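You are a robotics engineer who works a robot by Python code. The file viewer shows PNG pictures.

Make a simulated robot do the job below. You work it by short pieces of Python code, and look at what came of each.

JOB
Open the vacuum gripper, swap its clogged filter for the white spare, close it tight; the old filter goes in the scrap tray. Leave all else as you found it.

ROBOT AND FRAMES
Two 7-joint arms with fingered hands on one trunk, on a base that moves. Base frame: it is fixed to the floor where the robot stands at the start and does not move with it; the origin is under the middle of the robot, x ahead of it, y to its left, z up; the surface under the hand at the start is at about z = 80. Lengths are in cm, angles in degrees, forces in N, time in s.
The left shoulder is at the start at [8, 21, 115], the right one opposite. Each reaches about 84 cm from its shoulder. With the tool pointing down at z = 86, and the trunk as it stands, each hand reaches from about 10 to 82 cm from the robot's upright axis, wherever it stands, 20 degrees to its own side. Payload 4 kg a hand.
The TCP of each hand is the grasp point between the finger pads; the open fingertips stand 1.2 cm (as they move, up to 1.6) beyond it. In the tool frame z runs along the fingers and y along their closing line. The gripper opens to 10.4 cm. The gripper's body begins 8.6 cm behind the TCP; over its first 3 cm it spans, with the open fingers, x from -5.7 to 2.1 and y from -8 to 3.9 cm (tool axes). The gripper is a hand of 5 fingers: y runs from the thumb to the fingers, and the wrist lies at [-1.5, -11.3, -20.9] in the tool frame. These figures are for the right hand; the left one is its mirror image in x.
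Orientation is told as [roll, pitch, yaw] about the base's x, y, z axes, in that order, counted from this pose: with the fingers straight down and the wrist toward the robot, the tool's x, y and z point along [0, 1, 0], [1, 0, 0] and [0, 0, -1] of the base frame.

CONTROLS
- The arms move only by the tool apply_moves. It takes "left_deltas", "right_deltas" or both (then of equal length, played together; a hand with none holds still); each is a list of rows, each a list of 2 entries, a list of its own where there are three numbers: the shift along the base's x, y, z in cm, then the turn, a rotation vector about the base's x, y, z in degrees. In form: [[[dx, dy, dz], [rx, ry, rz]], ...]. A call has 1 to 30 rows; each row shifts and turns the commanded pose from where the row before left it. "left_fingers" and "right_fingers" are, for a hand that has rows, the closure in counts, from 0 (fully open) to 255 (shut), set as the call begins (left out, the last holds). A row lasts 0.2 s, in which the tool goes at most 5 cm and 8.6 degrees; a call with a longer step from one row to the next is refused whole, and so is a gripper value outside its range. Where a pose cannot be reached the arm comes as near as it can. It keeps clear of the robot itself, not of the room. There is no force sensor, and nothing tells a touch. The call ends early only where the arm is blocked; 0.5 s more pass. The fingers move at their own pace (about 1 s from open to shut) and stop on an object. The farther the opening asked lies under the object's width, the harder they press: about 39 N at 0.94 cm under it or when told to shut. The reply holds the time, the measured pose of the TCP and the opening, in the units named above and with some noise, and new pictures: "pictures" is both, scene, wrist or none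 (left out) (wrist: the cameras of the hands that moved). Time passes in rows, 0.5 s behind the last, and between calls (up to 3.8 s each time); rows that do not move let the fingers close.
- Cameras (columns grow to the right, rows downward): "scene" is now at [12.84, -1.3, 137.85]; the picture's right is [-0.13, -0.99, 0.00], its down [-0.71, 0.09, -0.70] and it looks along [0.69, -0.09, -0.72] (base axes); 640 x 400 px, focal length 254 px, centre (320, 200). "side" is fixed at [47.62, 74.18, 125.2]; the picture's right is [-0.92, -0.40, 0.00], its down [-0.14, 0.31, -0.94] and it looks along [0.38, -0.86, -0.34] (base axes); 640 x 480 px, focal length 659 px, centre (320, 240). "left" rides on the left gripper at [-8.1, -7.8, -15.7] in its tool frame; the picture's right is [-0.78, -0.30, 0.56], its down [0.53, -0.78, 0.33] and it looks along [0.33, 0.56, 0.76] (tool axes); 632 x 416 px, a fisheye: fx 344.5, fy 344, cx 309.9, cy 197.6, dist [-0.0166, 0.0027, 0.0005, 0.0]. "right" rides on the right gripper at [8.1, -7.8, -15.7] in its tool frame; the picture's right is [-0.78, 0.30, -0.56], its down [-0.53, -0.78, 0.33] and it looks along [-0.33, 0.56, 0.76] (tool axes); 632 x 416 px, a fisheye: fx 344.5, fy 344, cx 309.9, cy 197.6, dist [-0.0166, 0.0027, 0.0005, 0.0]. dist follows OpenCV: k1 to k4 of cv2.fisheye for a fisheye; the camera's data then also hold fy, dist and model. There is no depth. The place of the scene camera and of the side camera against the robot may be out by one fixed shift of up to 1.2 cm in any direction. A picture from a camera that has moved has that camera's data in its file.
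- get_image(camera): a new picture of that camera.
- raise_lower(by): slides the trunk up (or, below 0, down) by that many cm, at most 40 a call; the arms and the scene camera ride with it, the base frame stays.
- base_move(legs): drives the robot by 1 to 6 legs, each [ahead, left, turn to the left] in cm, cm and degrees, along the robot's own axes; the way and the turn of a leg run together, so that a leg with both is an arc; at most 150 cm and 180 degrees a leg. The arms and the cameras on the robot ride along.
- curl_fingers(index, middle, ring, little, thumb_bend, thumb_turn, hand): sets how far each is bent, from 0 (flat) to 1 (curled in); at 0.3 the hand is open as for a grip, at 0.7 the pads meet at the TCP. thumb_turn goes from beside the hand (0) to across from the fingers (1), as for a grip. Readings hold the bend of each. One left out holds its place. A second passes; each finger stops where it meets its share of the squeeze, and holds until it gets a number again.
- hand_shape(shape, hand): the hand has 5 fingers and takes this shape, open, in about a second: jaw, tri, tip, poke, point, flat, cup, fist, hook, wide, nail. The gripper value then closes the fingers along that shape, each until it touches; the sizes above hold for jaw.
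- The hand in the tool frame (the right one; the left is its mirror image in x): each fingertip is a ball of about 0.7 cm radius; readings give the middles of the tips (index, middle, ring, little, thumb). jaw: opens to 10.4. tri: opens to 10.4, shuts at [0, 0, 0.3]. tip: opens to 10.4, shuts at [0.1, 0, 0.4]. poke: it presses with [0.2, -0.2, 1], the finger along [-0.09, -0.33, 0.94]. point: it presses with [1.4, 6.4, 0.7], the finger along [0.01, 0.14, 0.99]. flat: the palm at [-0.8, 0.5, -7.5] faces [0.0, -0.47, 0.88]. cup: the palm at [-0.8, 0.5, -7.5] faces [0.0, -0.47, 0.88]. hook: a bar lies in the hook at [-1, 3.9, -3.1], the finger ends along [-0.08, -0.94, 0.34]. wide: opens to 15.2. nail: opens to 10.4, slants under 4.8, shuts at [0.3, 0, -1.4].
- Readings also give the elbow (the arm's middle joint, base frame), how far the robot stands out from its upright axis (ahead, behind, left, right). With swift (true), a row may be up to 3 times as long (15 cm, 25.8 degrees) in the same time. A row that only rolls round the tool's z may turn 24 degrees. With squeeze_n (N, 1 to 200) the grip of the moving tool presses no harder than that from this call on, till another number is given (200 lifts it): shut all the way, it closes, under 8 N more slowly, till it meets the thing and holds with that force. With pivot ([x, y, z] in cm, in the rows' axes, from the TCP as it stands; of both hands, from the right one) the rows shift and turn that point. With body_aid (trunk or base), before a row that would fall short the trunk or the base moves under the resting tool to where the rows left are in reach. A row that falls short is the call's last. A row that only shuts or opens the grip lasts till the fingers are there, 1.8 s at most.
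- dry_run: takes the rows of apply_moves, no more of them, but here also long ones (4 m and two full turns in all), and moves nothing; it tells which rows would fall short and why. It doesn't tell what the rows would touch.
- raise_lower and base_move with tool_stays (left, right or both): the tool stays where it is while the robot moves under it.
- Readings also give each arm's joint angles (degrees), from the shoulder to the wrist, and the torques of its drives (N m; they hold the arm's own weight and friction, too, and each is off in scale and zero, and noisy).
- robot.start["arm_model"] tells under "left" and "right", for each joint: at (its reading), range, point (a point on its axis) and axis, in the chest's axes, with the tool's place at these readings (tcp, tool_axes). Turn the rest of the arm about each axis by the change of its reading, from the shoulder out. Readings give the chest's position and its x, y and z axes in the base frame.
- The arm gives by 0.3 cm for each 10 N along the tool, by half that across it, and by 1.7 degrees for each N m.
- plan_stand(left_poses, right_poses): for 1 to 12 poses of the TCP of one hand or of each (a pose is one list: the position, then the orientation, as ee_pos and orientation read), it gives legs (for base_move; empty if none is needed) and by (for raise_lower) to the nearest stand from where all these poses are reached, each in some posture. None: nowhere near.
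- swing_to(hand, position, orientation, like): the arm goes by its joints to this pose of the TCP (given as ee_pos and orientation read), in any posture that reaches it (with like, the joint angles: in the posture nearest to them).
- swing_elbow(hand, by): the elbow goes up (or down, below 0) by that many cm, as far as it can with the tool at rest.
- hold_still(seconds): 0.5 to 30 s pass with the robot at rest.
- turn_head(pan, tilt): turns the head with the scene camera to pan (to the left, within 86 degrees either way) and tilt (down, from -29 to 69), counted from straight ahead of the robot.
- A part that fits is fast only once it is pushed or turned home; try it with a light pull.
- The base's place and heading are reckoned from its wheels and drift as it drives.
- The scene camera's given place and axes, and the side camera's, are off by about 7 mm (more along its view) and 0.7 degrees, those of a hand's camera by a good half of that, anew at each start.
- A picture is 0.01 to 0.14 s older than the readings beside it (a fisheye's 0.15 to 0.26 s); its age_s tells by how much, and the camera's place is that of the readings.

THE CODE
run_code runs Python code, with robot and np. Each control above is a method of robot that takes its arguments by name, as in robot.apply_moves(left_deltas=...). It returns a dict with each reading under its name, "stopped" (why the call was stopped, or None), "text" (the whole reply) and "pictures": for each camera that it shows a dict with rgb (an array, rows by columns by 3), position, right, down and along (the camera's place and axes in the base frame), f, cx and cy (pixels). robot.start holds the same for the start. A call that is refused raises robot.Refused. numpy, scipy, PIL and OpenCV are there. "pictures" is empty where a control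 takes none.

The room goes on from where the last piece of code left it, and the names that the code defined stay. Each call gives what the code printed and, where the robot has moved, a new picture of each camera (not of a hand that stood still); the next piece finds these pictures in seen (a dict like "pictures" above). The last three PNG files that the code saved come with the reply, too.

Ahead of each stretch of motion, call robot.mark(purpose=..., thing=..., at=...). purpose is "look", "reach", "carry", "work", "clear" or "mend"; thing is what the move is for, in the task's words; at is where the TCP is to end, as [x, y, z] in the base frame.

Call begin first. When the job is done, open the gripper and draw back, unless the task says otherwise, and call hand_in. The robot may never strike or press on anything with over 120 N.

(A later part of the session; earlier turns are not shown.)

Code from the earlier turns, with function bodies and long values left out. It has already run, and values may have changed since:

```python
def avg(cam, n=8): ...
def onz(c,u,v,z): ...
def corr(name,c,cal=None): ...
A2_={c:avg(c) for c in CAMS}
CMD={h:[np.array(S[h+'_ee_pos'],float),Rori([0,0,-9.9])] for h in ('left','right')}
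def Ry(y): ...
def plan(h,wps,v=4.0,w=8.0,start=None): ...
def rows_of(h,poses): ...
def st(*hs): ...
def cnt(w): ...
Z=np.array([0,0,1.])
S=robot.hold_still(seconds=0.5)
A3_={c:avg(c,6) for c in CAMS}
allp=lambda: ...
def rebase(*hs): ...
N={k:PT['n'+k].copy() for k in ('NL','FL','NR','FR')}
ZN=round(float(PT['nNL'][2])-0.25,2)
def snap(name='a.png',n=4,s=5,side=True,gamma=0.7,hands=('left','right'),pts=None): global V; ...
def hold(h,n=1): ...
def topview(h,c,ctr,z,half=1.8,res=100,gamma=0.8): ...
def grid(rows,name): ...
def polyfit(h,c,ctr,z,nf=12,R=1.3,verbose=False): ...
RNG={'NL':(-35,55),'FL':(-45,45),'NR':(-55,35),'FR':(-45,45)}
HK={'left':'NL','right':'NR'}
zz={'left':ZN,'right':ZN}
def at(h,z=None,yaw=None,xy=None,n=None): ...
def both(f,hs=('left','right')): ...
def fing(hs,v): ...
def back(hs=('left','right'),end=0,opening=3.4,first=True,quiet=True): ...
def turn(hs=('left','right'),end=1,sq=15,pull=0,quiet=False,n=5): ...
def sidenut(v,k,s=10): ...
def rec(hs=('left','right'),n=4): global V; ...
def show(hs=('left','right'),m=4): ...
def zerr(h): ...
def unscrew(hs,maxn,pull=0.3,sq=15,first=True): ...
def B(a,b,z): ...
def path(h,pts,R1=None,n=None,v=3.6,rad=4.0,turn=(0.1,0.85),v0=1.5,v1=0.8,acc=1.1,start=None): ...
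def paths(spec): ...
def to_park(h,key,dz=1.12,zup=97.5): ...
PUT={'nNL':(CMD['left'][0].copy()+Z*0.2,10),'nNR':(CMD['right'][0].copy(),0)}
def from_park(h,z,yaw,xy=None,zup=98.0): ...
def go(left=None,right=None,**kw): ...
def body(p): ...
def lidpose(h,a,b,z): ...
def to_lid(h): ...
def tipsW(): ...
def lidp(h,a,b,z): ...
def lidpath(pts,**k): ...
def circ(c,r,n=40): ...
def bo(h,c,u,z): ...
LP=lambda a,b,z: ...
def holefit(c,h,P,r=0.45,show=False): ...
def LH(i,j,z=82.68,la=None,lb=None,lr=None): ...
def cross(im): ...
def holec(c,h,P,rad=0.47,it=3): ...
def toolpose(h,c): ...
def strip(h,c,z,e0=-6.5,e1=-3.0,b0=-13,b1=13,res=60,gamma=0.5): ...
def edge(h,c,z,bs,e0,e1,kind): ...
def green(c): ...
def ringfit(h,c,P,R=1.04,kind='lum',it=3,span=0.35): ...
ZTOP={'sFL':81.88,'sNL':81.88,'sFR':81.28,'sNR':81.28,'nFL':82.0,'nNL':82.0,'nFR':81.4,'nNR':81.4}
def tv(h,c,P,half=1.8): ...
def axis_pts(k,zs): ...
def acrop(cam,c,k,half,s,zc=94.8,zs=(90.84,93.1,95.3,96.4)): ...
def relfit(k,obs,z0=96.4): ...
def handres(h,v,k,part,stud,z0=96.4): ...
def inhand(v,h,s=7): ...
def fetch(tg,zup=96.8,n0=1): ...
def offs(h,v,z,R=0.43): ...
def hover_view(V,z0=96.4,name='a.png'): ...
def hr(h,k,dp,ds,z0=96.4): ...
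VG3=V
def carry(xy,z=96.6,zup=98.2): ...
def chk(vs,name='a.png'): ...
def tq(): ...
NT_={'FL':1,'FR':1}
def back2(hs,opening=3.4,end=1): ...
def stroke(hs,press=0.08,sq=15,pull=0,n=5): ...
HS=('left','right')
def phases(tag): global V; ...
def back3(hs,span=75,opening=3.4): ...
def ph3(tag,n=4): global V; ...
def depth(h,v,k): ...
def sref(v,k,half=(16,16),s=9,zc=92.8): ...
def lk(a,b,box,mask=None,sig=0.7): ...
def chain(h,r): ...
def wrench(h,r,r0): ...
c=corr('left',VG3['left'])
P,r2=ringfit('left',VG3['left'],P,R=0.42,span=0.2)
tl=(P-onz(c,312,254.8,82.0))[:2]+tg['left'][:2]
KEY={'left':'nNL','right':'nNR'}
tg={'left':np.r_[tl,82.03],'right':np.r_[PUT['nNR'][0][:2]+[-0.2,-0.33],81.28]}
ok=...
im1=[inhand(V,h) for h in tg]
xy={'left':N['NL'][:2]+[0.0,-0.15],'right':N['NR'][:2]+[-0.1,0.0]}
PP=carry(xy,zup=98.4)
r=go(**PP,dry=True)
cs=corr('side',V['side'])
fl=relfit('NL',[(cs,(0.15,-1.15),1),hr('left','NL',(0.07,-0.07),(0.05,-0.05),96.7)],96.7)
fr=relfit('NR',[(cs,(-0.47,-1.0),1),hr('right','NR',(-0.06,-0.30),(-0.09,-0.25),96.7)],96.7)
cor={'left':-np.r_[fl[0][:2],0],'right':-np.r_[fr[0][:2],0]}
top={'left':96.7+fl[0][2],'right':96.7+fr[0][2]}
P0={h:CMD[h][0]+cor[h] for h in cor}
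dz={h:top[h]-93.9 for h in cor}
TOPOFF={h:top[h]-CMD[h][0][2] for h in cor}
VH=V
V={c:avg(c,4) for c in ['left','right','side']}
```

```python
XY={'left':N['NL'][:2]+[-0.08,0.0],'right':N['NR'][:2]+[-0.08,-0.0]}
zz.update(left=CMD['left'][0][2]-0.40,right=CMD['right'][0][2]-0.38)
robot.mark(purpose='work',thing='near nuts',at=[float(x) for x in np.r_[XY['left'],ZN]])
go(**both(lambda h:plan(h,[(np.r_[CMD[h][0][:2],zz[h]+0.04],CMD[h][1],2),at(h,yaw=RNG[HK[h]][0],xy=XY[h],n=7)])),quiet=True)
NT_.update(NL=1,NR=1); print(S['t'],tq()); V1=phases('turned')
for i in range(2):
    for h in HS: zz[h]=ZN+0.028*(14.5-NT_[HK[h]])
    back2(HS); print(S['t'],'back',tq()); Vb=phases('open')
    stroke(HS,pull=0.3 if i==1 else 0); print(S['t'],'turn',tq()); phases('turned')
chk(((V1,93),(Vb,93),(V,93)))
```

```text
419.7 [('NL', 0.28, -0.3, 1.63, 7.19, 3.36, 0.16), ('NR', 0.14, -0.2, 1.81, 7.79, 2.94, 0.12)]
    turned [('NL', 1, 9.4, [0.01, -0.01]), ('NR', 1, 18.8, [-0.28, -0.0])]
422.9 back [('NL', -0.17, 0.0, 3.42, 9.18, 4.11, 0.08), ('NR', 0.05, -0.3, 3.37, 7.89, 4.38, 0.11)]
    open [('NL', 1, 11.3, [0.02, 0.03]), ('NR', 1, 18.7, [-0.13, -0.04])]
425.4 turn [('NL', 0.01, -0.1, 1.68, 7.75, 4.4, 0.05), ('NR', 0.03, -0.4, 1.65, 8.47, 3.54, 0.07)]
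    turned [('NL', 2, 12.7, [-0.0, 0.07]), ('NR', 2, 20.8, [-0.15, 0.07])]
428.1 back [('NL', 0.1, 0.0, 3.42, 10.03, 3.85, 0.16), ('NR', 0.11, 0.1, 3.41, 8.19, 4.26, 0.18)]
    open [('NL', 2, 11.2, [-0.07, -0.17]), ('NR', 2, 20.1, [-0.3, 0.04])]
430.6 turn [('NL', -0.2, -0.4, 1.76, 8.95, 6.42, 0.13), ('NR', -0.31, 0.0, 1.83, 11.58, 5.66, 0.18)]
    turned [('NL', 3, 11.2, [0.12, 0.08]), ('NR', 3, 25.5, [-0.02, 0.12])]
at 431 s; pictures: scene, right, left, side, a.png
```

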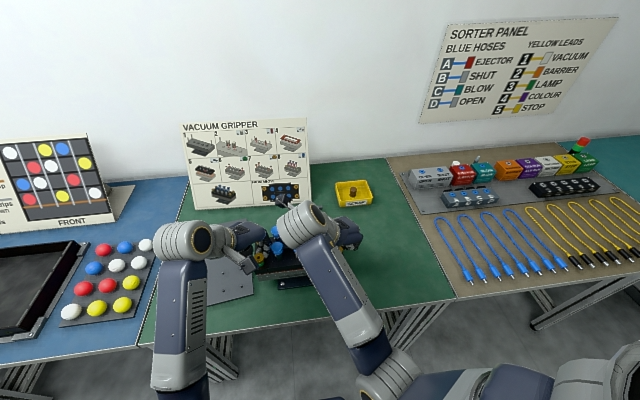

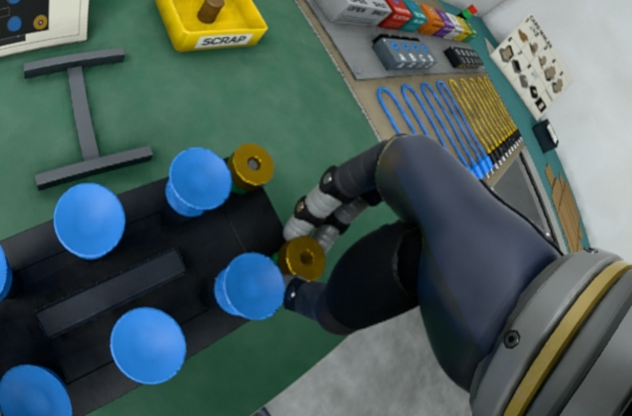

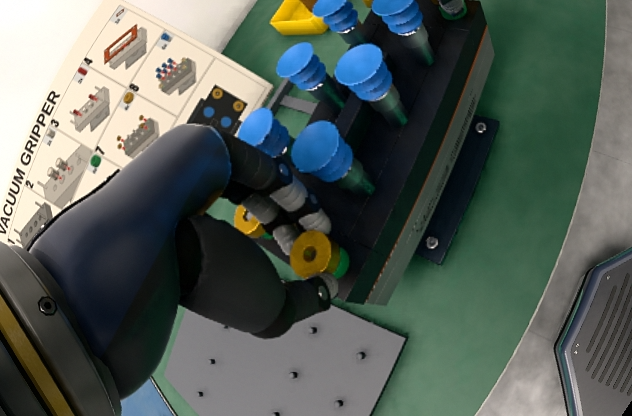

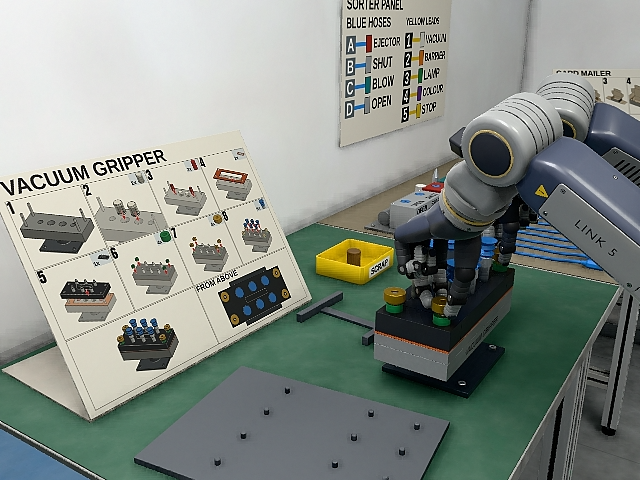

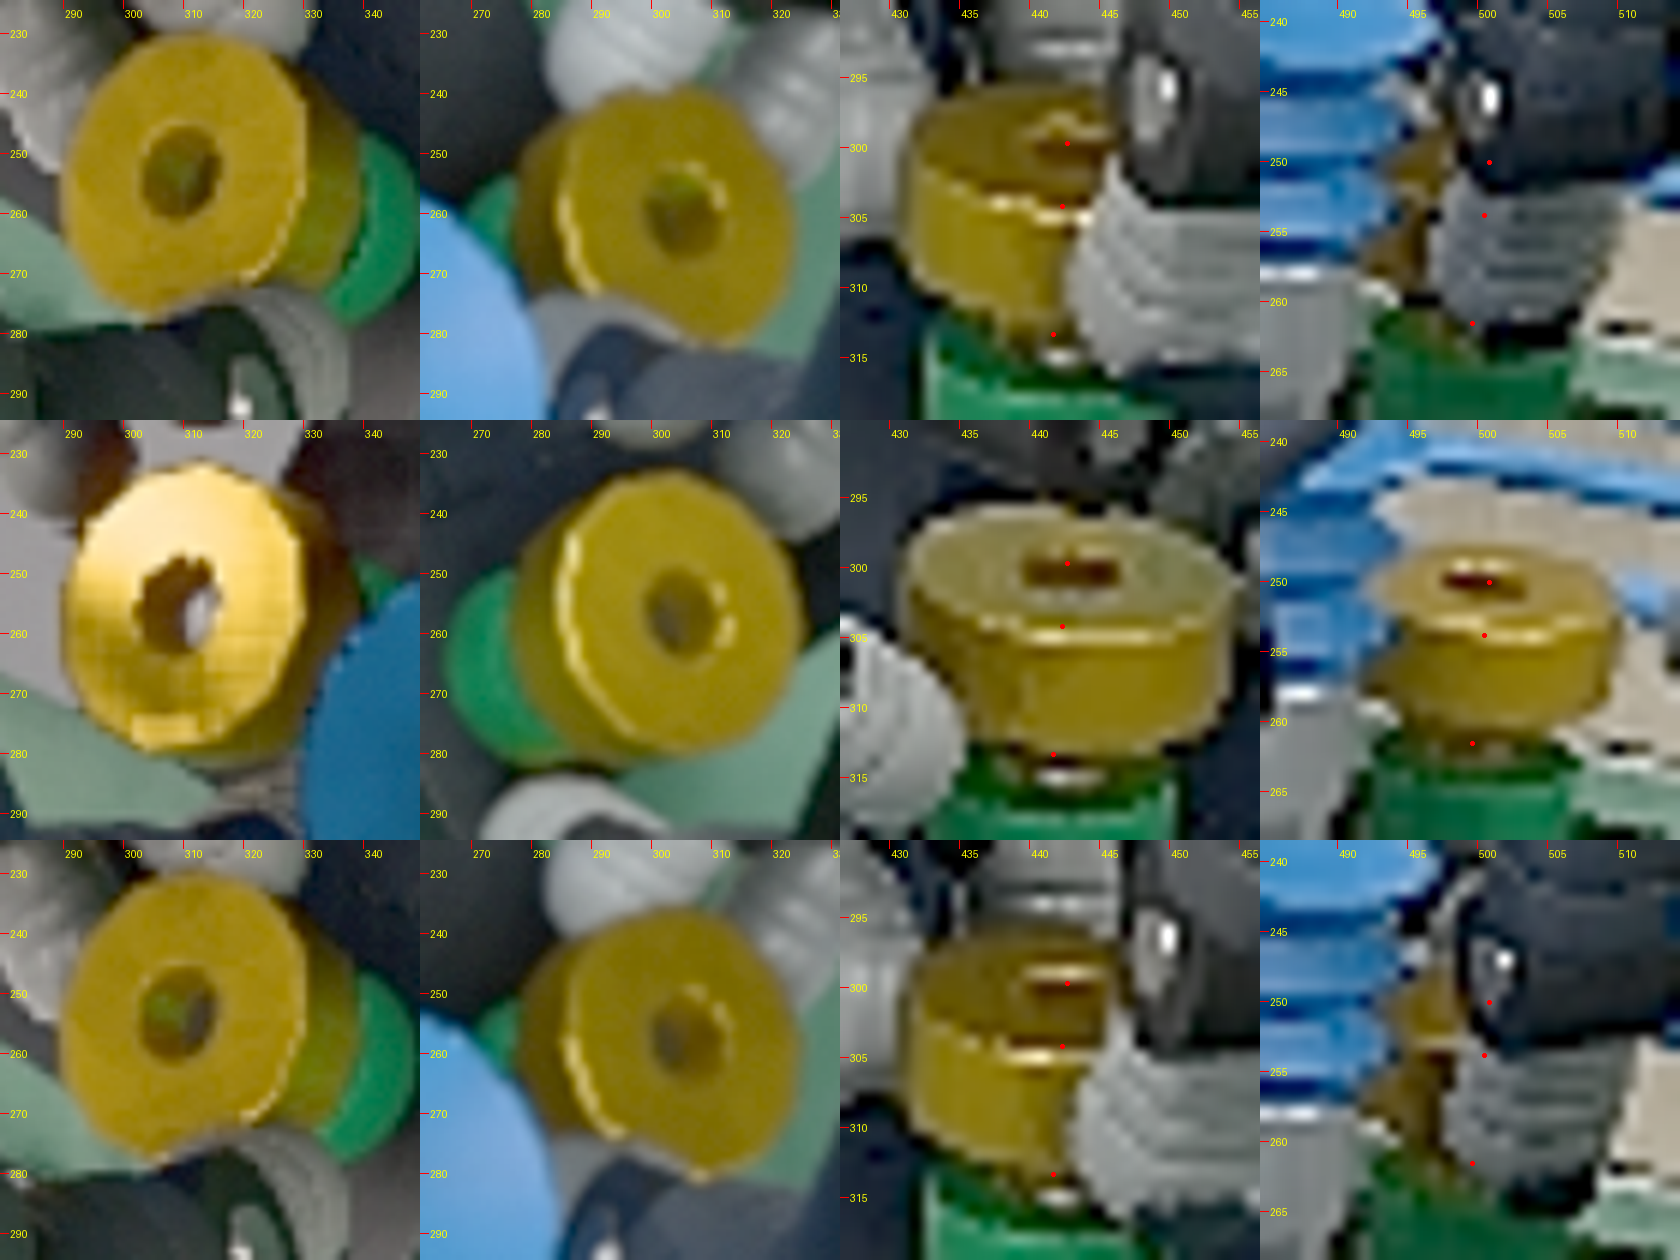

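```python
keep=[]
def rebase(hs,g=0.5):
    for h in hs: CMD[h][0][2]+=g*zerr(h)
for i in range(10):
    for h in HS: zz[h]=ZN+0.028*(14.5-NT_[HK[h]])
    back2(HS); a=tq(); rebase(HS,0.4)
    if i in (3,6,9): keep.append((phases('open'),93))
    stroke(HS,press=0.02,sq=18); print(S['t'],NT_['NL'],'back',[x[1] for x in a],'turn',[x[1:] for x in tq()],[S[h+'_fingertips'][4][0] for h in HS])
    if S['stopped']: break
phases('turned')
chk(keep)
```

```text
435.8 4 back [0.07, -0.09] turn [(0.02, -0.0, 1.8, 6.67, 3.47, 0.04), (0.0, -0.3, 1.61, 9.18, 4.07, 0.07)] [0.03, -0.01]
440.9 5 back [0.11, 0.19] turn [(0.03, 0.0, 2.0, 7.58, 3.46, 0.18), (-0.02, -0.5, 1.74, 8.75, 3.78, 0.09)] [-0.08, -0.1]
446.1 6 back [0.07, -0.05] turn [(0.05, -0.0, 1.44, 7.16, 3.65, 0.02), (-0.0, -0.3, 1.6, 8.5, 3.6, 0.08)] [-0.09, -0.08]
    open [('NL', 6, 13.4, [-0.13, 0.12]), ('NR', 6, 1.0, [-0.2, -0.08])]
451.7 7 back [-0.06, -0.05] turn [(-0.11, -0.2, 1.78, 8.44, 4.55, 0.09), (-0.03, 0.0, 1.6, 10.57, 5.32, 0.13)] [-0.12, -0.02]
457.2 8 back [0.02, -0.05] turn [(-0.09, -0.0, 1.64, 7.31, 4.59, 0.09), (-0.02, -0.0, 1.83, 9.46, 4.12, 0.06)] [-0.14, 0.0]
463.5 9 back [-0.18, -0.26] turn [(0.0, -0.1, 1.83, 8.25, 5.69, 0.21), (-0.11, -0.2, 1.6, 11.98, 5.84, 0.18)] [-0.02, 0.0]
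    open [('NL', 9, 0.5, [0.02, -0.1]), ('NR', 9, 7.3, [-0.18, -0.03])]
468.9 10 back [-0.0, -0.07] turn [(-0.09, -0.1, 1.77, 6.72, 5.06, 0.17), (-0.09, -0.0, 1.68, 10.2, 4.05, 0.16)] [-0.03, -0.14]
473.7 11 back [-0.06, 0.02] turn [(-0.01, -0.0, 1.5, 8.01, 4.8, 0.12), (-0.09, -0.0, 1.83, 10.37, 4.22, 0.18)] [0.01, -0.11]
478.9 12 back [0.07, -0.01] turn [(0.12, 0.0, 1.72, 7.58, 4.45, 0.18), (-0.02, -0.2, 1.67, 10.4, 4.11, 0.18)] [0.01, -0.22]
    open [('NL', 12, 21.1, [-0.12, 0.03]), ('NR', 12, 19.5, [-0.21, 0.14])]
483.7 13 back [-0.02, -0.01] turn [(0.02, -0.0, 1.43, 6.83, 4.73, 0.05), (-0.06, -0.2, 1.81, 9.33, 4.11, 0.08)] [-0.01, -0.03]
    turned [('NL', 13, 27.5, [-0.05, 0.07]), ('NR', 13, 0.8, [-0.17, 0.06])]
at 484 s; pictures: scene, right, left, side, a.png
```

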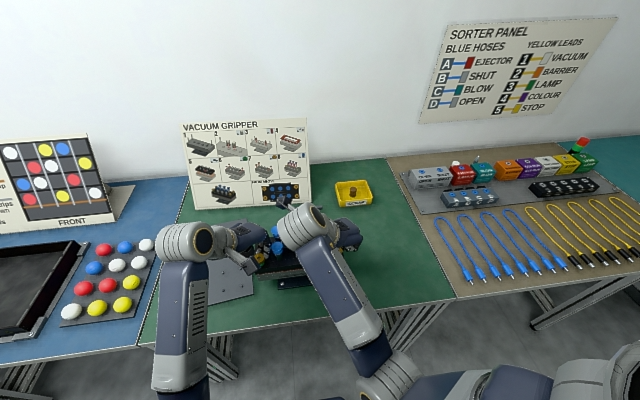

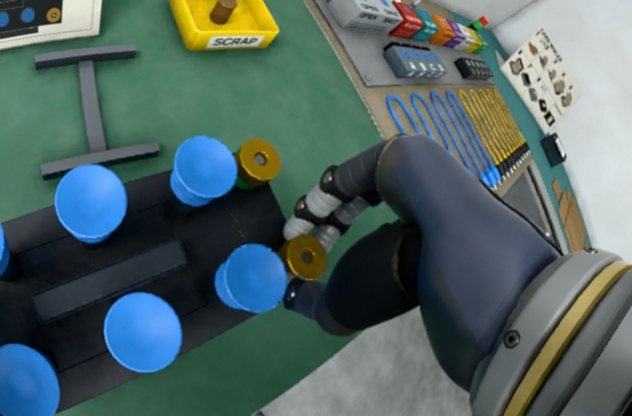

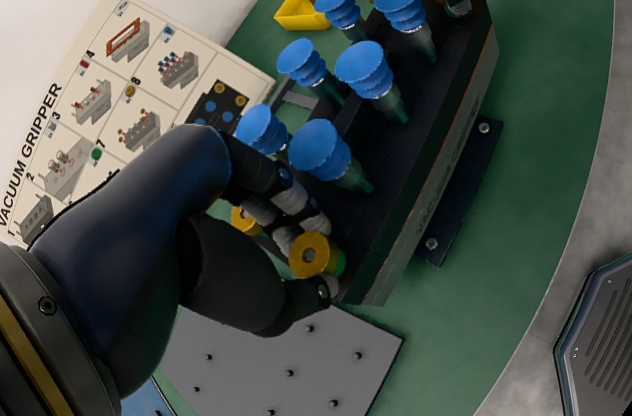

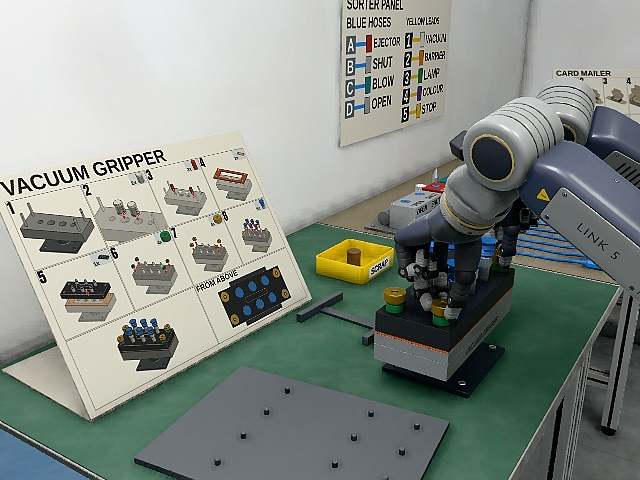

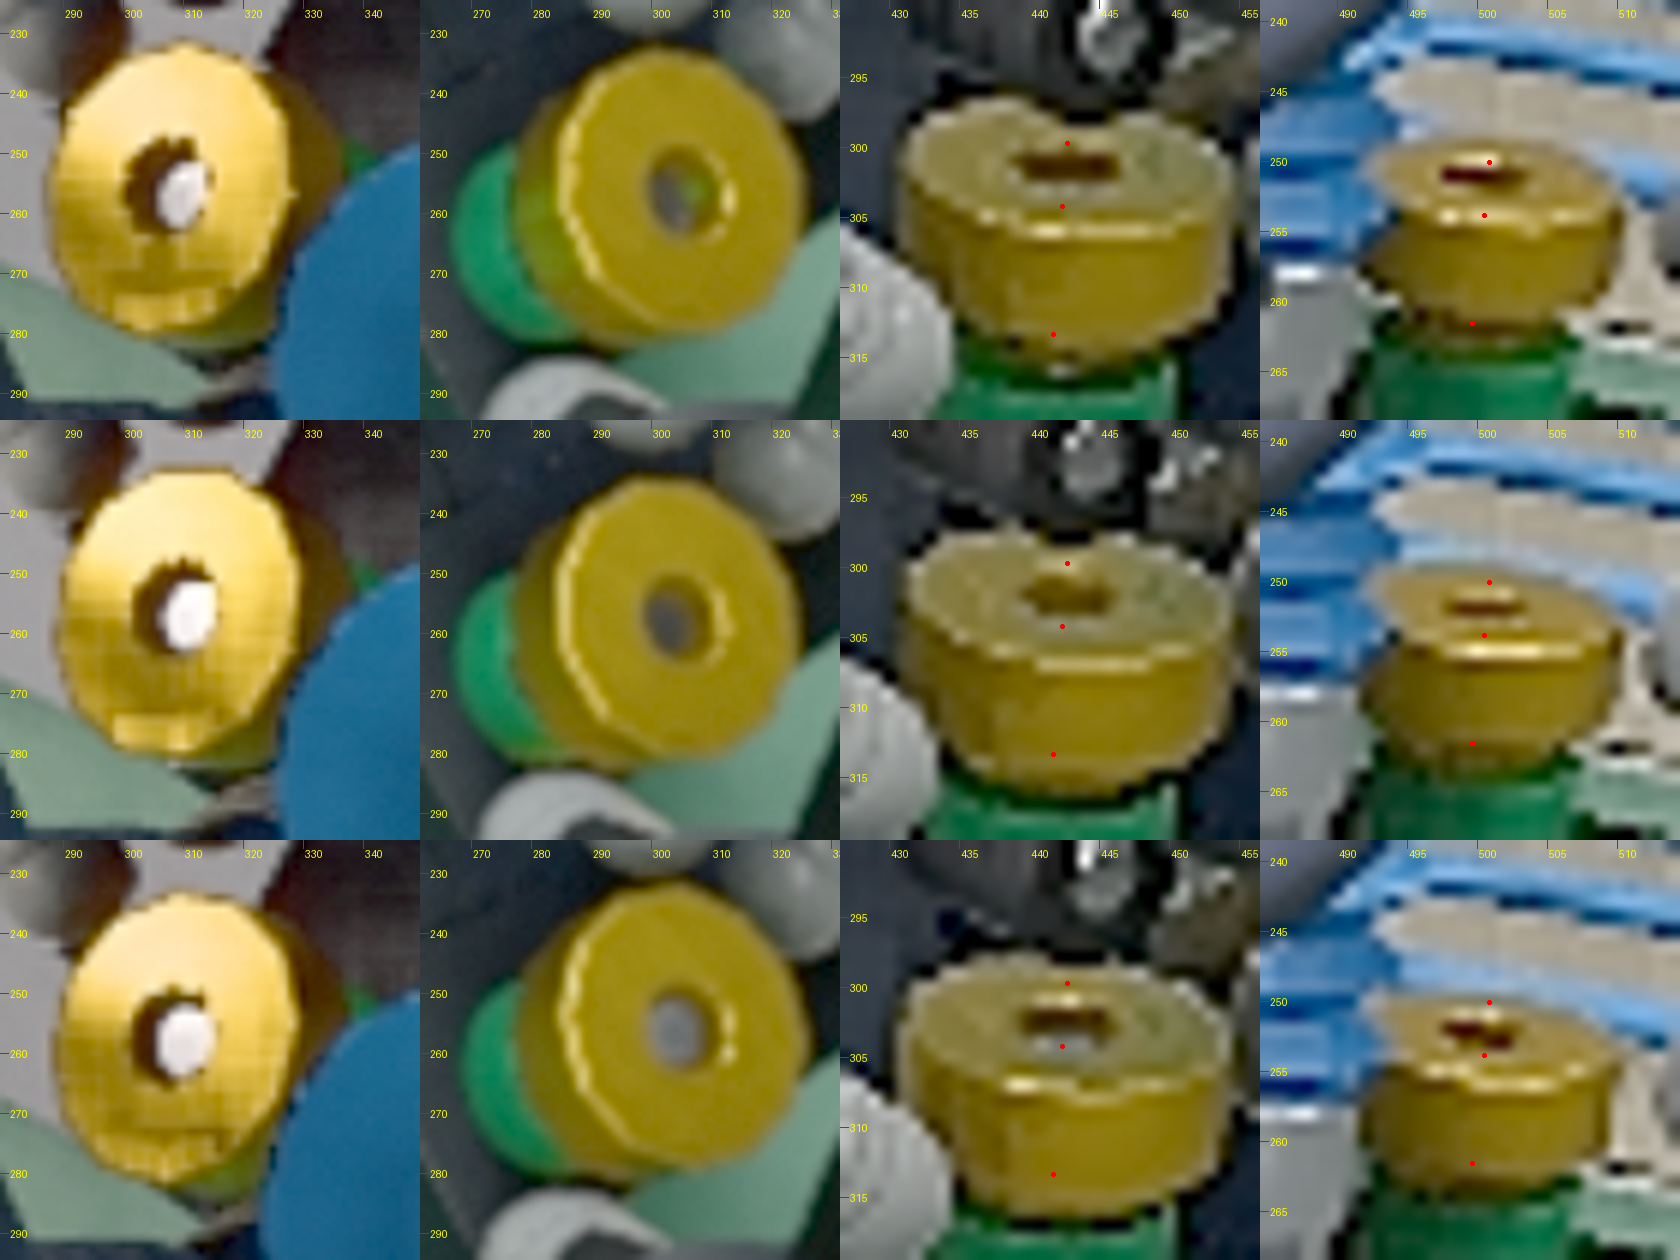

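```python
def thumb(): return [S[h+'_fingertips'][4][0] for h in HS]
keep=[]
for span in (90,75,60):
    for h in HS: zz[h]=ZN+0.05
    back3(HS,span=span); rebase(HS,0.4); print(S['t'],'back',tq()); keep.append((ph3('open',6),93)); print('   depth',[depth(h,V,HK[h]) for h in HS])
    stroke(HS,press=0.0,sq=39,n=5); print(S['t'],span,'turn',tq(),thumb(),[S[h+'_joint torques'][4:] for h in HS]); Vt=ph3('turned')
    if max(abs(t) for t in thumb())>1.0: break
chk(keep+[(Vt,93)])
```

```text
486.3 back [('NL', -0.01, -0.1, 3.38, 9.3, 3.81, 0.04), ('NR', -0.02, 0.0, 3.4, 7.3, 4.63, 0.21)]
    open [('NL', 13, 1.324, 24.7), ('NR', 13, 1.39, 3.1)]
   depth [(0.058, 0.383), (0.121, 0.311)]
488.6 90 turn [('NL', -0.07, -0.4, 1.29, 7.84, 4.92, 0.13), ('NR', -0.09, -0.2, 1.27, 9.71, 4.6, 0.15)] [0.1, 0.01] [[0.11, 0.87, 0.13], [-1.34, 0.7, 0.15]]
    turned [('NL', 14, 1.349, 25.6), ('NR', 14, 1.368, 13.4)]
491.2 back [('NL', 0.02, 0.1, 3.6, 8.22, 4.25, 0.14), ('NR', 0.03, -0.1, 3.39, 7.43, 4.64, 0.14)]
    open [('NL', 14, 1.305, 1.5), ('NR', 14, 1.376, 12.7)]
   depth [(0.125, 0.204), (0.055, 0.364)]
494.4 75 turn [('NL', 0.09, -0.0, 1.13, 7.97, 5.13, 0.24), ('NR', -0.07, 0.3, 1.43, 9.64, 5.29, 0.2)] [0.24, 0.0] [[1.41, 0.68, 0.24], [-2.02, 0.28, 0.2]]
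    turned [('NL', 15, 1.326, 15.4), ('NR', 15, 1.361, 17.6)]
497.6 back [('NL', -0.03, 0.0, 3.31, 7.75, 4.09, 0.14), ('NR', 0.02, -0.2, 3.39, 7.6, 4.39, 0.14)]
    open [('NL', 15, 1.314, 16.7), ('NR', 15, 1.384, 20.9)]
   depth [(0.143, 0.253), (-0.011, 0.321)]
499.7 60 turn [('NL', -0.04, 0.5, 1.2, 7.35, 5.08, 0.15), ('NR', 0.01, 0.2, 1.23, 7.17, 4.38, -0.05)] [-0.86, -0.6] [[1.81, 0.39, 0.15], [-1.69, -2.38, -0.05]]
    turned [('NL', 16, 1.329, 3.7), ('NR', 16, 1.353, 9.1)]
at 500 s; pictures: scene, right, left, side, a.png
```

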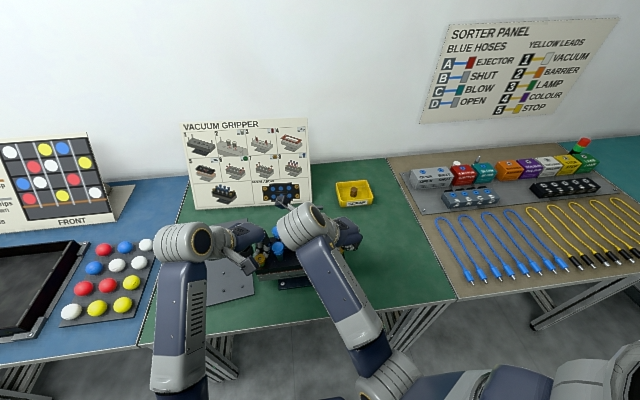

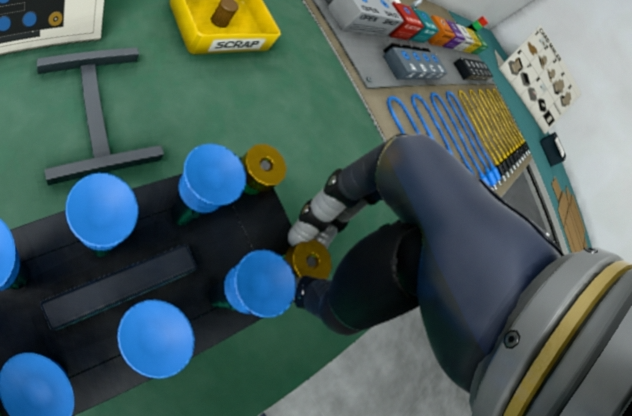

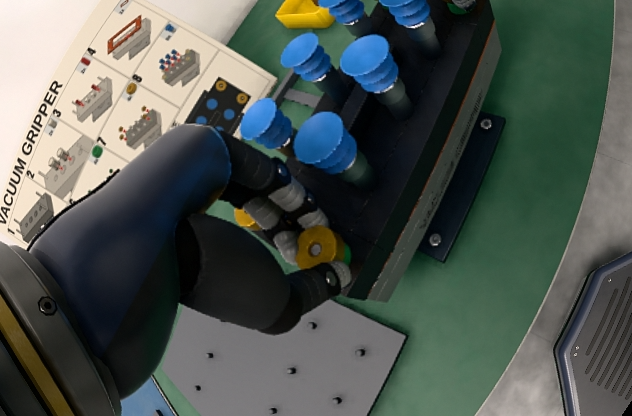

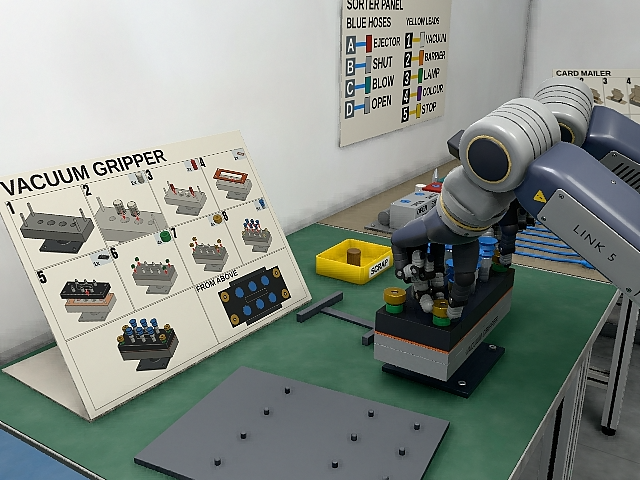

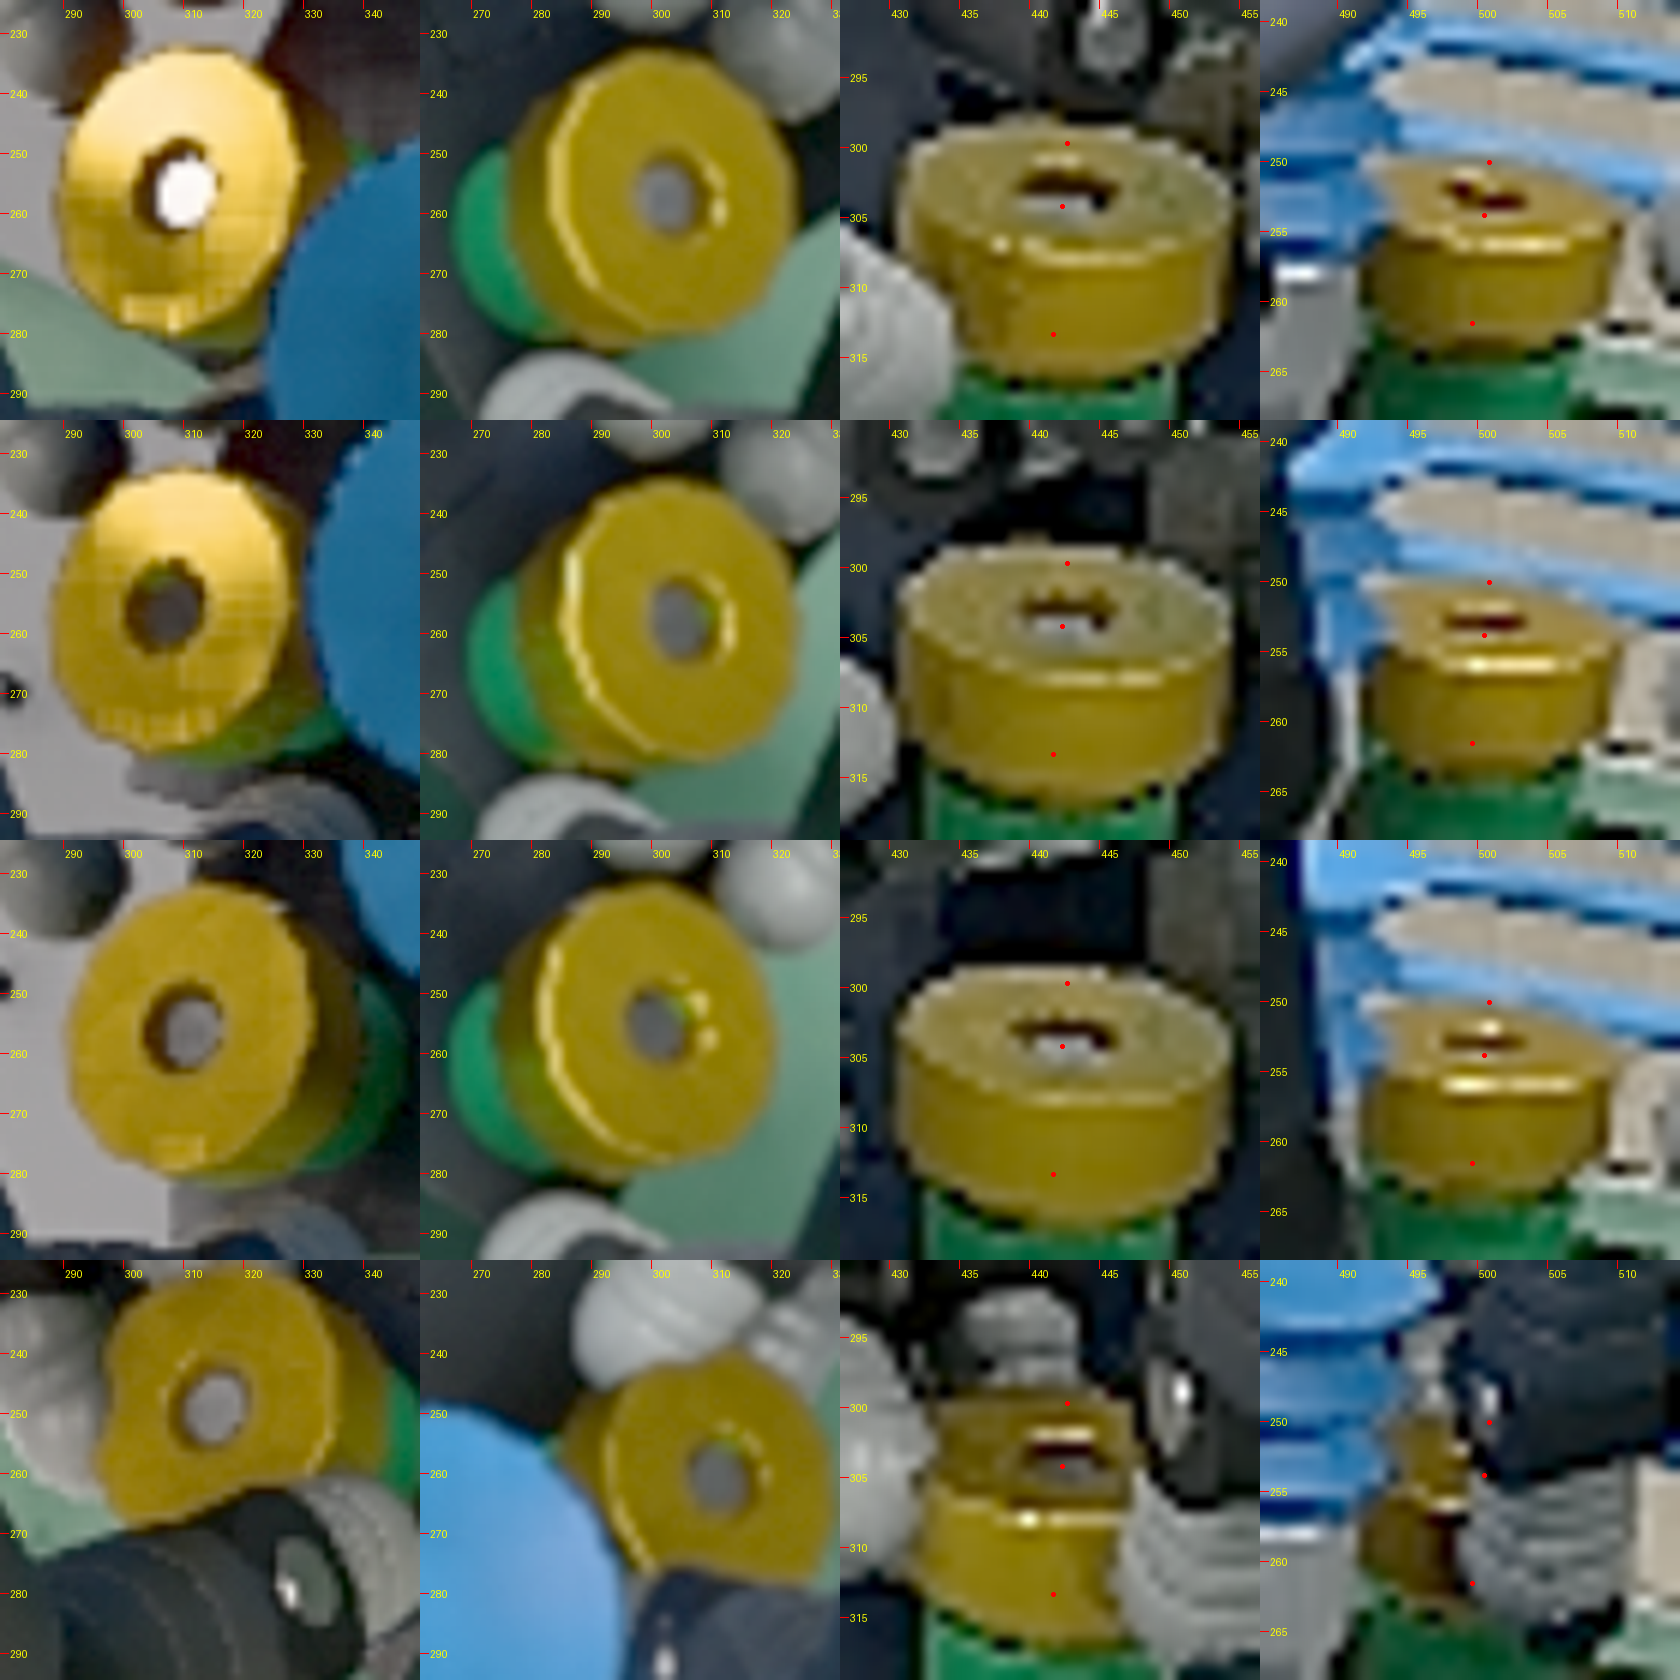

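```python
keep=[]
for h in HS: zz[h]=ZN+0.05
back3(HS,span=50); rebase(HS,0.4); print(S['t'],'back',tq()); keep.append((ph3('open',6),93)); Vn16=V
stroke(HS,press=0.0,sq=39,n=4); print(S['t'],'turn',tq(),thumb(),[S[h+'_joint torques'][4:] for h in HS]); Vt=ph3('turned',6)
chk(keep+[(Vt,93),(A2_,93)])
```

```text
502.3 back [('NL', 0.17, 0.1, 3.54, 7.32, 4.58, 0.07), ('NR', 0.06, 0.0, 3.47, 7.43, 4.62, 0.11)]
    open [('NL', 16, 1.339, 4.7), ('NR', 16, 1.377, 4.8)]
504.6 turn [('NL', 0.09, 0.1, 1.25, 7.42, 4.17, 0.24), ('NR', -0.06, -0.2, 1.27, 12.15, 4.85, 0.4)] [-0.93, -0.75] [[2.24, -0.12, 0.24], [-0.67, 1.68, 0.4]]
    turned [('NL', 17, 1.334, 29.3), ('NR', 17, 1.346, 1.1)]
at 505 s; pictures: scene, right, side, a.png
```

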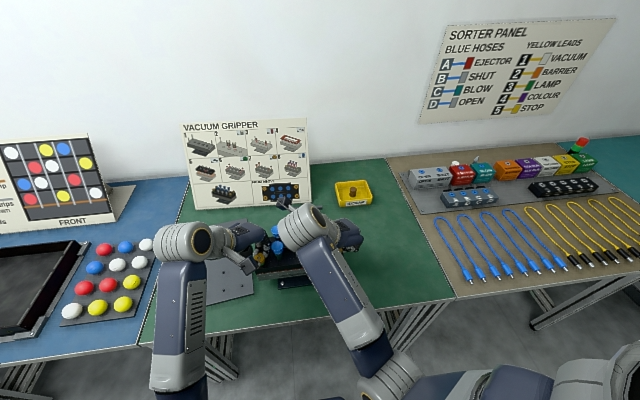

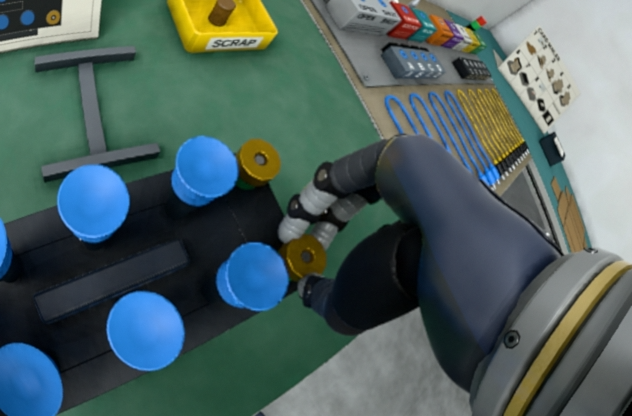

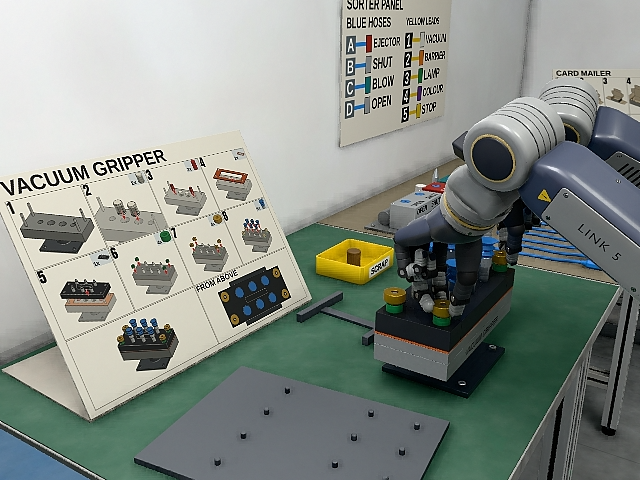

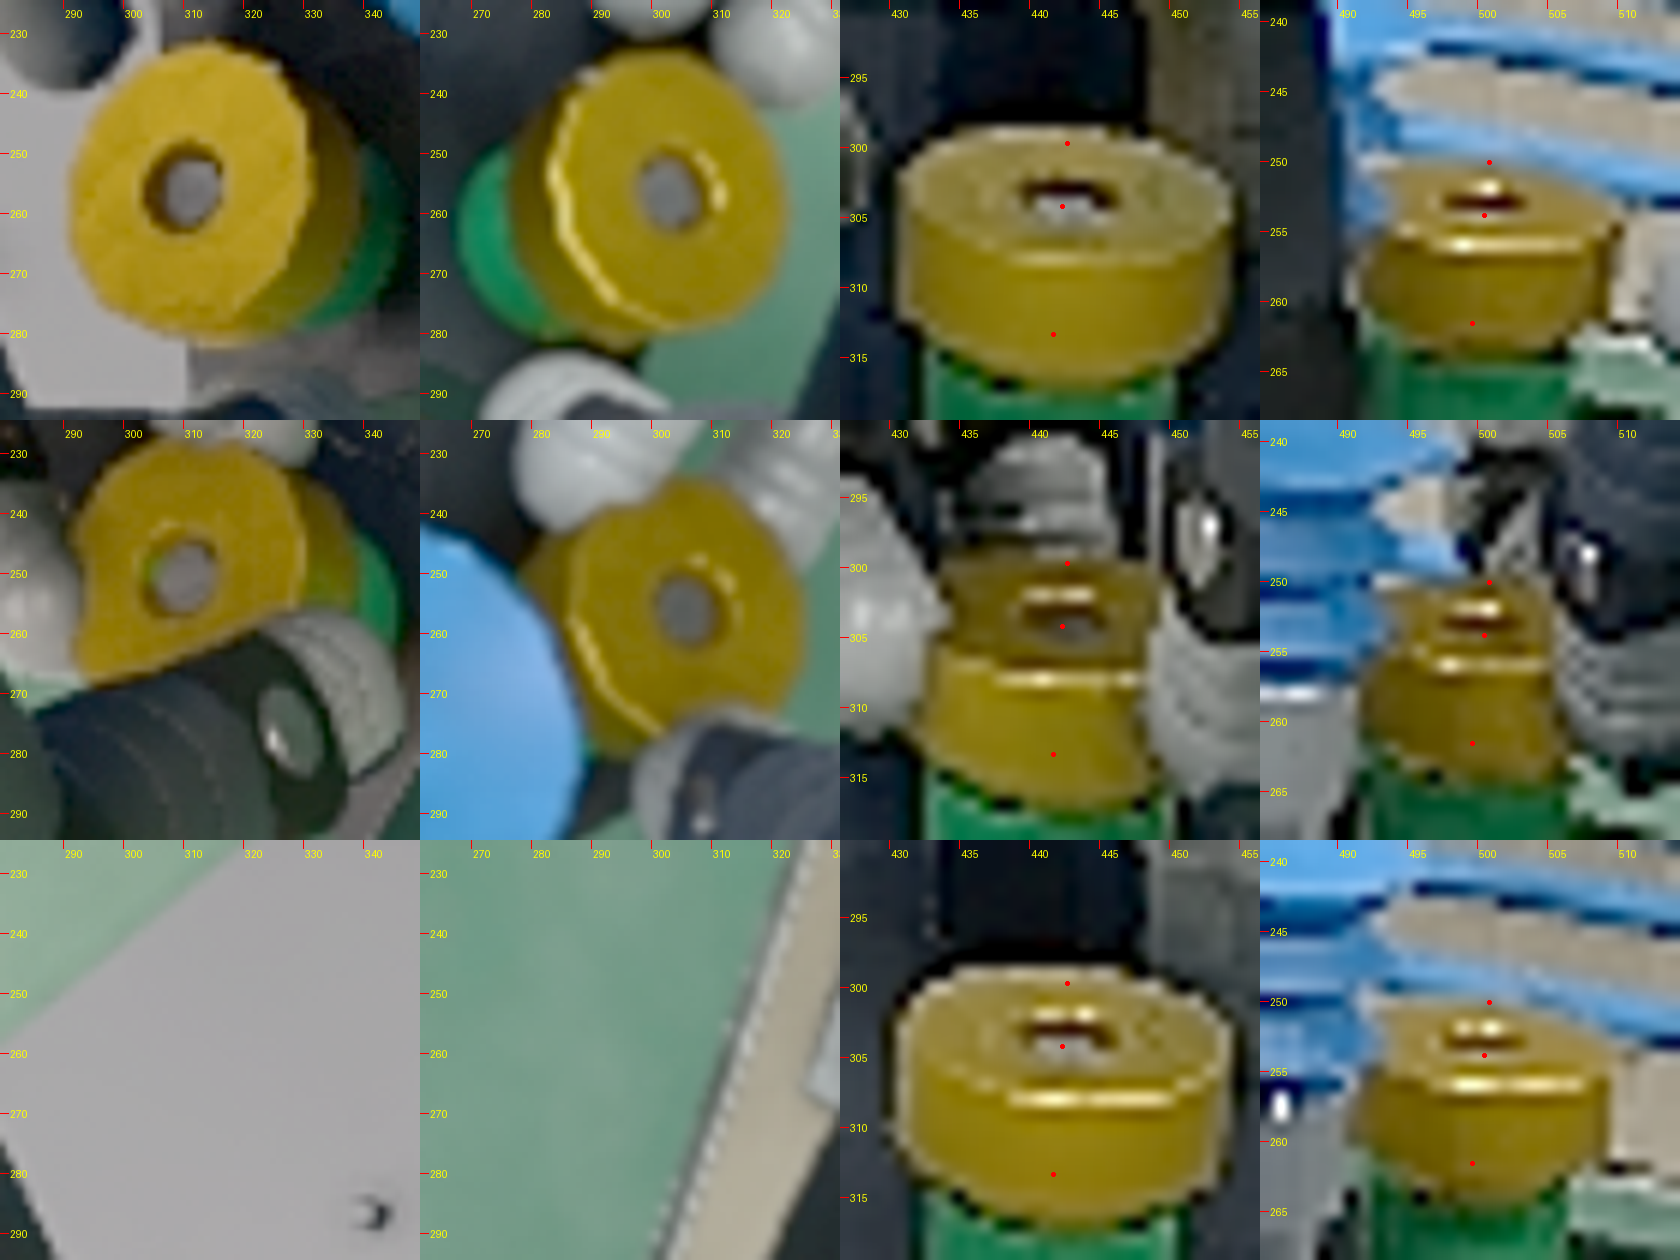

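```python
keep=[]
back3(HS,span=50); rebase(HS,0.4); print(S['t'],'back',tq()); keep.append((ph3('open',6),93)); Vn17=V
stroke(HS,press=0.0,sq=39,n=4); print(S['t'],'turn',tq(),thumb(),[S[h+'_joint torques'][4:] for h in HS]); Vt=ph3('turned',6)
chk(keep+[(Vt,93)])
for nm,b in (('A3',A3_),('n16',Vn16),('n17',Vn17)):
    print(nm,'NL top',lk(A2_,b,(434,295,450,301)),'NL bottom',lk(A2_,b,(435,313,448,319)),'NR top',lk(A2_,b,(496,248,508,253)),'NR bottom',lk(A2_,b,(495,261,505,267)))
```

```text
507.1 back [('NL', 0.04, 0.3, 3.55, 7.61, 4.41, 0.12), ('NR', -0.02, 0.0, 3.55, 6.69, 4.77, 0.19)]
    open [('NL', 17, 1.329, 0.7), ('NR', 17, 1.386, 5.4)]
OFF left 0.7366985699076608 0.8738101506038282
t: 509.4
left_ee_pos: [61.63, 5.64, 93.12]
left_orientation: [0.4, -0.2, -44.0]
left_grip_width: 1.28
left_shape: tri
left_bend: [0.6, 0.72, 1.0, 1.0, 0.62, 0.98]
left_fingertips: [[-0.65, 1.97, 0.54], [1.02, 0.28, -0.13], [2.51, -0.66, -6.57], [3.67, -0.58, -6.98], [-0.7, -1.34, 0.09]]
left_joint angles: [-13.4, 16.7, 9.5, 104.9, 14.9, -88.2, -26.8]
left_joint torques: [-5.06, 8.03, -4.27, 3.97, 3.1, -0.16, 0.22]
left_elbow: [30.2, 19.68, 96.9]
right_ee_pos: [57.61, -14.76, 92.86]
right_orientation: [0.0, -0.3, -65.3]
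right_grip_width: 1.17
right_shape: tri
right_bend: [0.66, 0.67, 1.0, 1.0, 0.63, 1.0]
right_fingertips: [[1.77, 1.13, 0.14], [-0.89, 1.24, 0.31], [-2.45, -0.55, -6.47], [-3.63, -0.66, -7.02], [-0.81, -1.25, 0.05]]
right_joint angles: [-39.7, 26.5, 11.0, 91.4, -44.5, -107.2, 67.3]
right_joint torques: [-0.01, 12.23, -1.62, 5.23, -1.31, 1.57, 0.4]
right_elbow: [26.8, -12.49, 98.1]
left joints allow a turn about the tool's z of: [180.0, -60.0]
right joints allow a turn about the tool's z of: [120.0, -270.0]
trunk travel left (down, up): [-63.5, 20.5]
robot x, y, heading: [12.27, 3.2, -9.7]
stands out: [53.3, 27.0, 29.0, 29.9]
chest position: [12.8, 3.44, 126.07]
chest axes: [[0.985, -0.1725, -0.0023], [0.1725, 0.985, -0.0017], [0.0026, 0.0013, 1.0]]
head pan, tilt: [-7.5, 45.5]
Traceback (most recent call last):
  File "code117", line 3, in <module>
    stroke(HS,press=0.0,sq=39,n=4); print(S['t'],'turn',tq(),thumb(),[S[h+'_joint torques'][4:] for h in HS]); Vt=ph3('turned',6)
    ~~~~~~^^^^^^^^^^^^^^^^^^^^^^^^
  File "code101", line 8, in stroke
    go(**both(f,hs),**fing(hs,255),squeeze_n=sq,quiet=True)
    ~~^^^^^^^^^^^^^^^^^^^^^^^^^^^^^^^^^^^^^^^^^^^^^^^^^^^^^
  File "code36", line 12, in go
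    print('OFF',h,e,er); print(S['text']); raise RuntimeError('hand is off its plan')
                                           ^^^^^^^^^^^^^^^^^^^^^^^^^^^^^^^^^^^^^^^^^^
RuntimeError: hand is off its plan
at 509 s; pictures: scene, side
```

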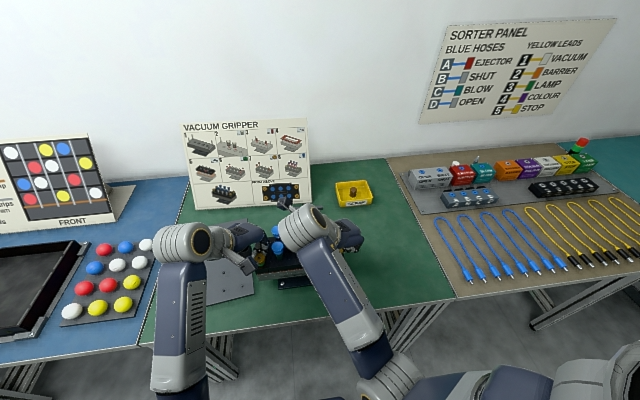

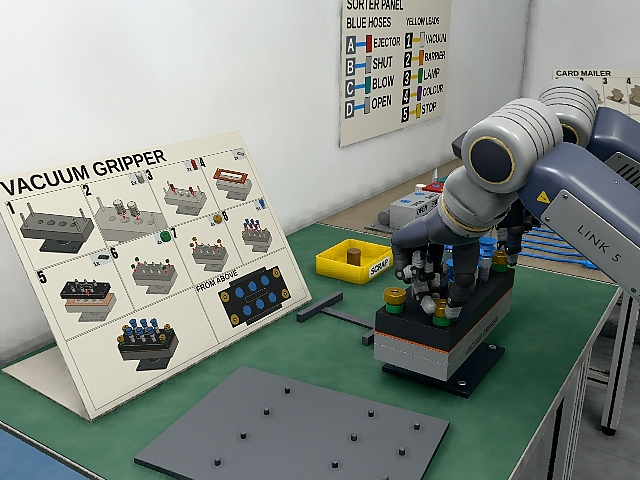

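```python
NT_.update(NL=18,NR=18); Vt=ph3('turned',6)
robot.mark(purpose='clear',thing='near nuts',at=[float(x) for x in CMD['left'][0]])
go(left=hold('left',1),right=hold('right',1),lf=cnt(3.5),rf=cnt(3.5),squeeze_n=30)
Vn18=ph3('open',8)
chk([(Vn17,93),(Vt,93),(Vn18,93)])
for nm,b in (('A3',A3_),('n16',Vn16),('n17',Vn17)):
    print(nm,'NL top',lk(A2_,b,(434,295,450,301)),'NL bottom',lk(A2_,b,(435,313,448,319)),'NR top',lk(A2_,b,(496,248,508,253)),'NR bottom',lk(A2_,b,(495,261,505,267)))
for k,h in (('FL','left'),('FR','right')): print(k,polyfit(h,Vn17[h],N[k],93.26),polyfit(h,Vn18[h],N[k],93.26))
```

```text
turned [('NL', 18, 1.259, 22.9), ('NR', 18, 1.354, 25.3)]
t=511.1 l pos [61.24, 5.02, 93.01] ori [0.1, 0.1, -44.7] err [-0.04  0.02 -0.03] [0.1 0.  0. ] w 3.57 
     tq [-0.45, 8.19, -0.79, 4.45, 0.44, 0.8, 0.15] q [-13.7, 16.8, 9.2, 104.7, 15.2, -88.7, -26.7] elb [29.91, 19.19, 96.97]
t=511.1 r pos [57.77, -14.79, 93.06] ori [0.1, -0.1, -65.0] err [-0.09 -0.08  0.02] [-0.  -0.1 -0.2] w 3.47 
     tq [0.49, 8.59, -0.91, 4.29, -0.98, 0.27, 0.12] q [-39.5, 26.9, 11.0, 91.2, -44.3, -107.0, 66.9] elb [26.94, -12.43, 98.33]
    open [('NL', 18, 1.363, 19.4), ('NR', 18, 1.363, 29.2)]
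A3 NL top (array([-0.016, -0.011]), np.float64(0.5)) NL bottom (array([0.089, 0.058]), np.float64(1.6)) NR top (array([ 0.068, -0.069]), np.float64(3.2)) NR bottom (array([-0.027,  0.047]), np.float64(1.0))
n16 NL top (array([0.217, 0.123]), np.float64(5.2)) NL bottom (array([0.035, 0.152]), np.float64(2.7)) NR top (array([-0.182, -0.062]), np.float64(4.4)) NR bottom (array([-0.597, -0.377]), np.float64(3.7))
n17 NL top (array([0.172, 0.054]), np.float64(3.9)) NL bottom (array([0.141, 0.125]), np.float64(2.7)) NR top (array([-0.09 , -0.046]), np.float64(4.5)) NR bottom (array([-0.395, -0.397]), np.float64(3.8))
FL (array([67.366,  4.021]), np.float64(1.348), np.float64(24.7), np.float64(46.5)) (array([67.533,  3.997]), np.float64(1.368), np.float64(28.7), np.float64(52.8))
FR (array([ 64.116, -15.874]), np.float64(1.405), np.float64(27.1), np.float64(40.1)) (array([ 63.962, -15.661]), np.float64(1.36), np.float64(25.4), np.float64(14.2))
at 511 s; pictures: scene, right, left, side, a.png
```

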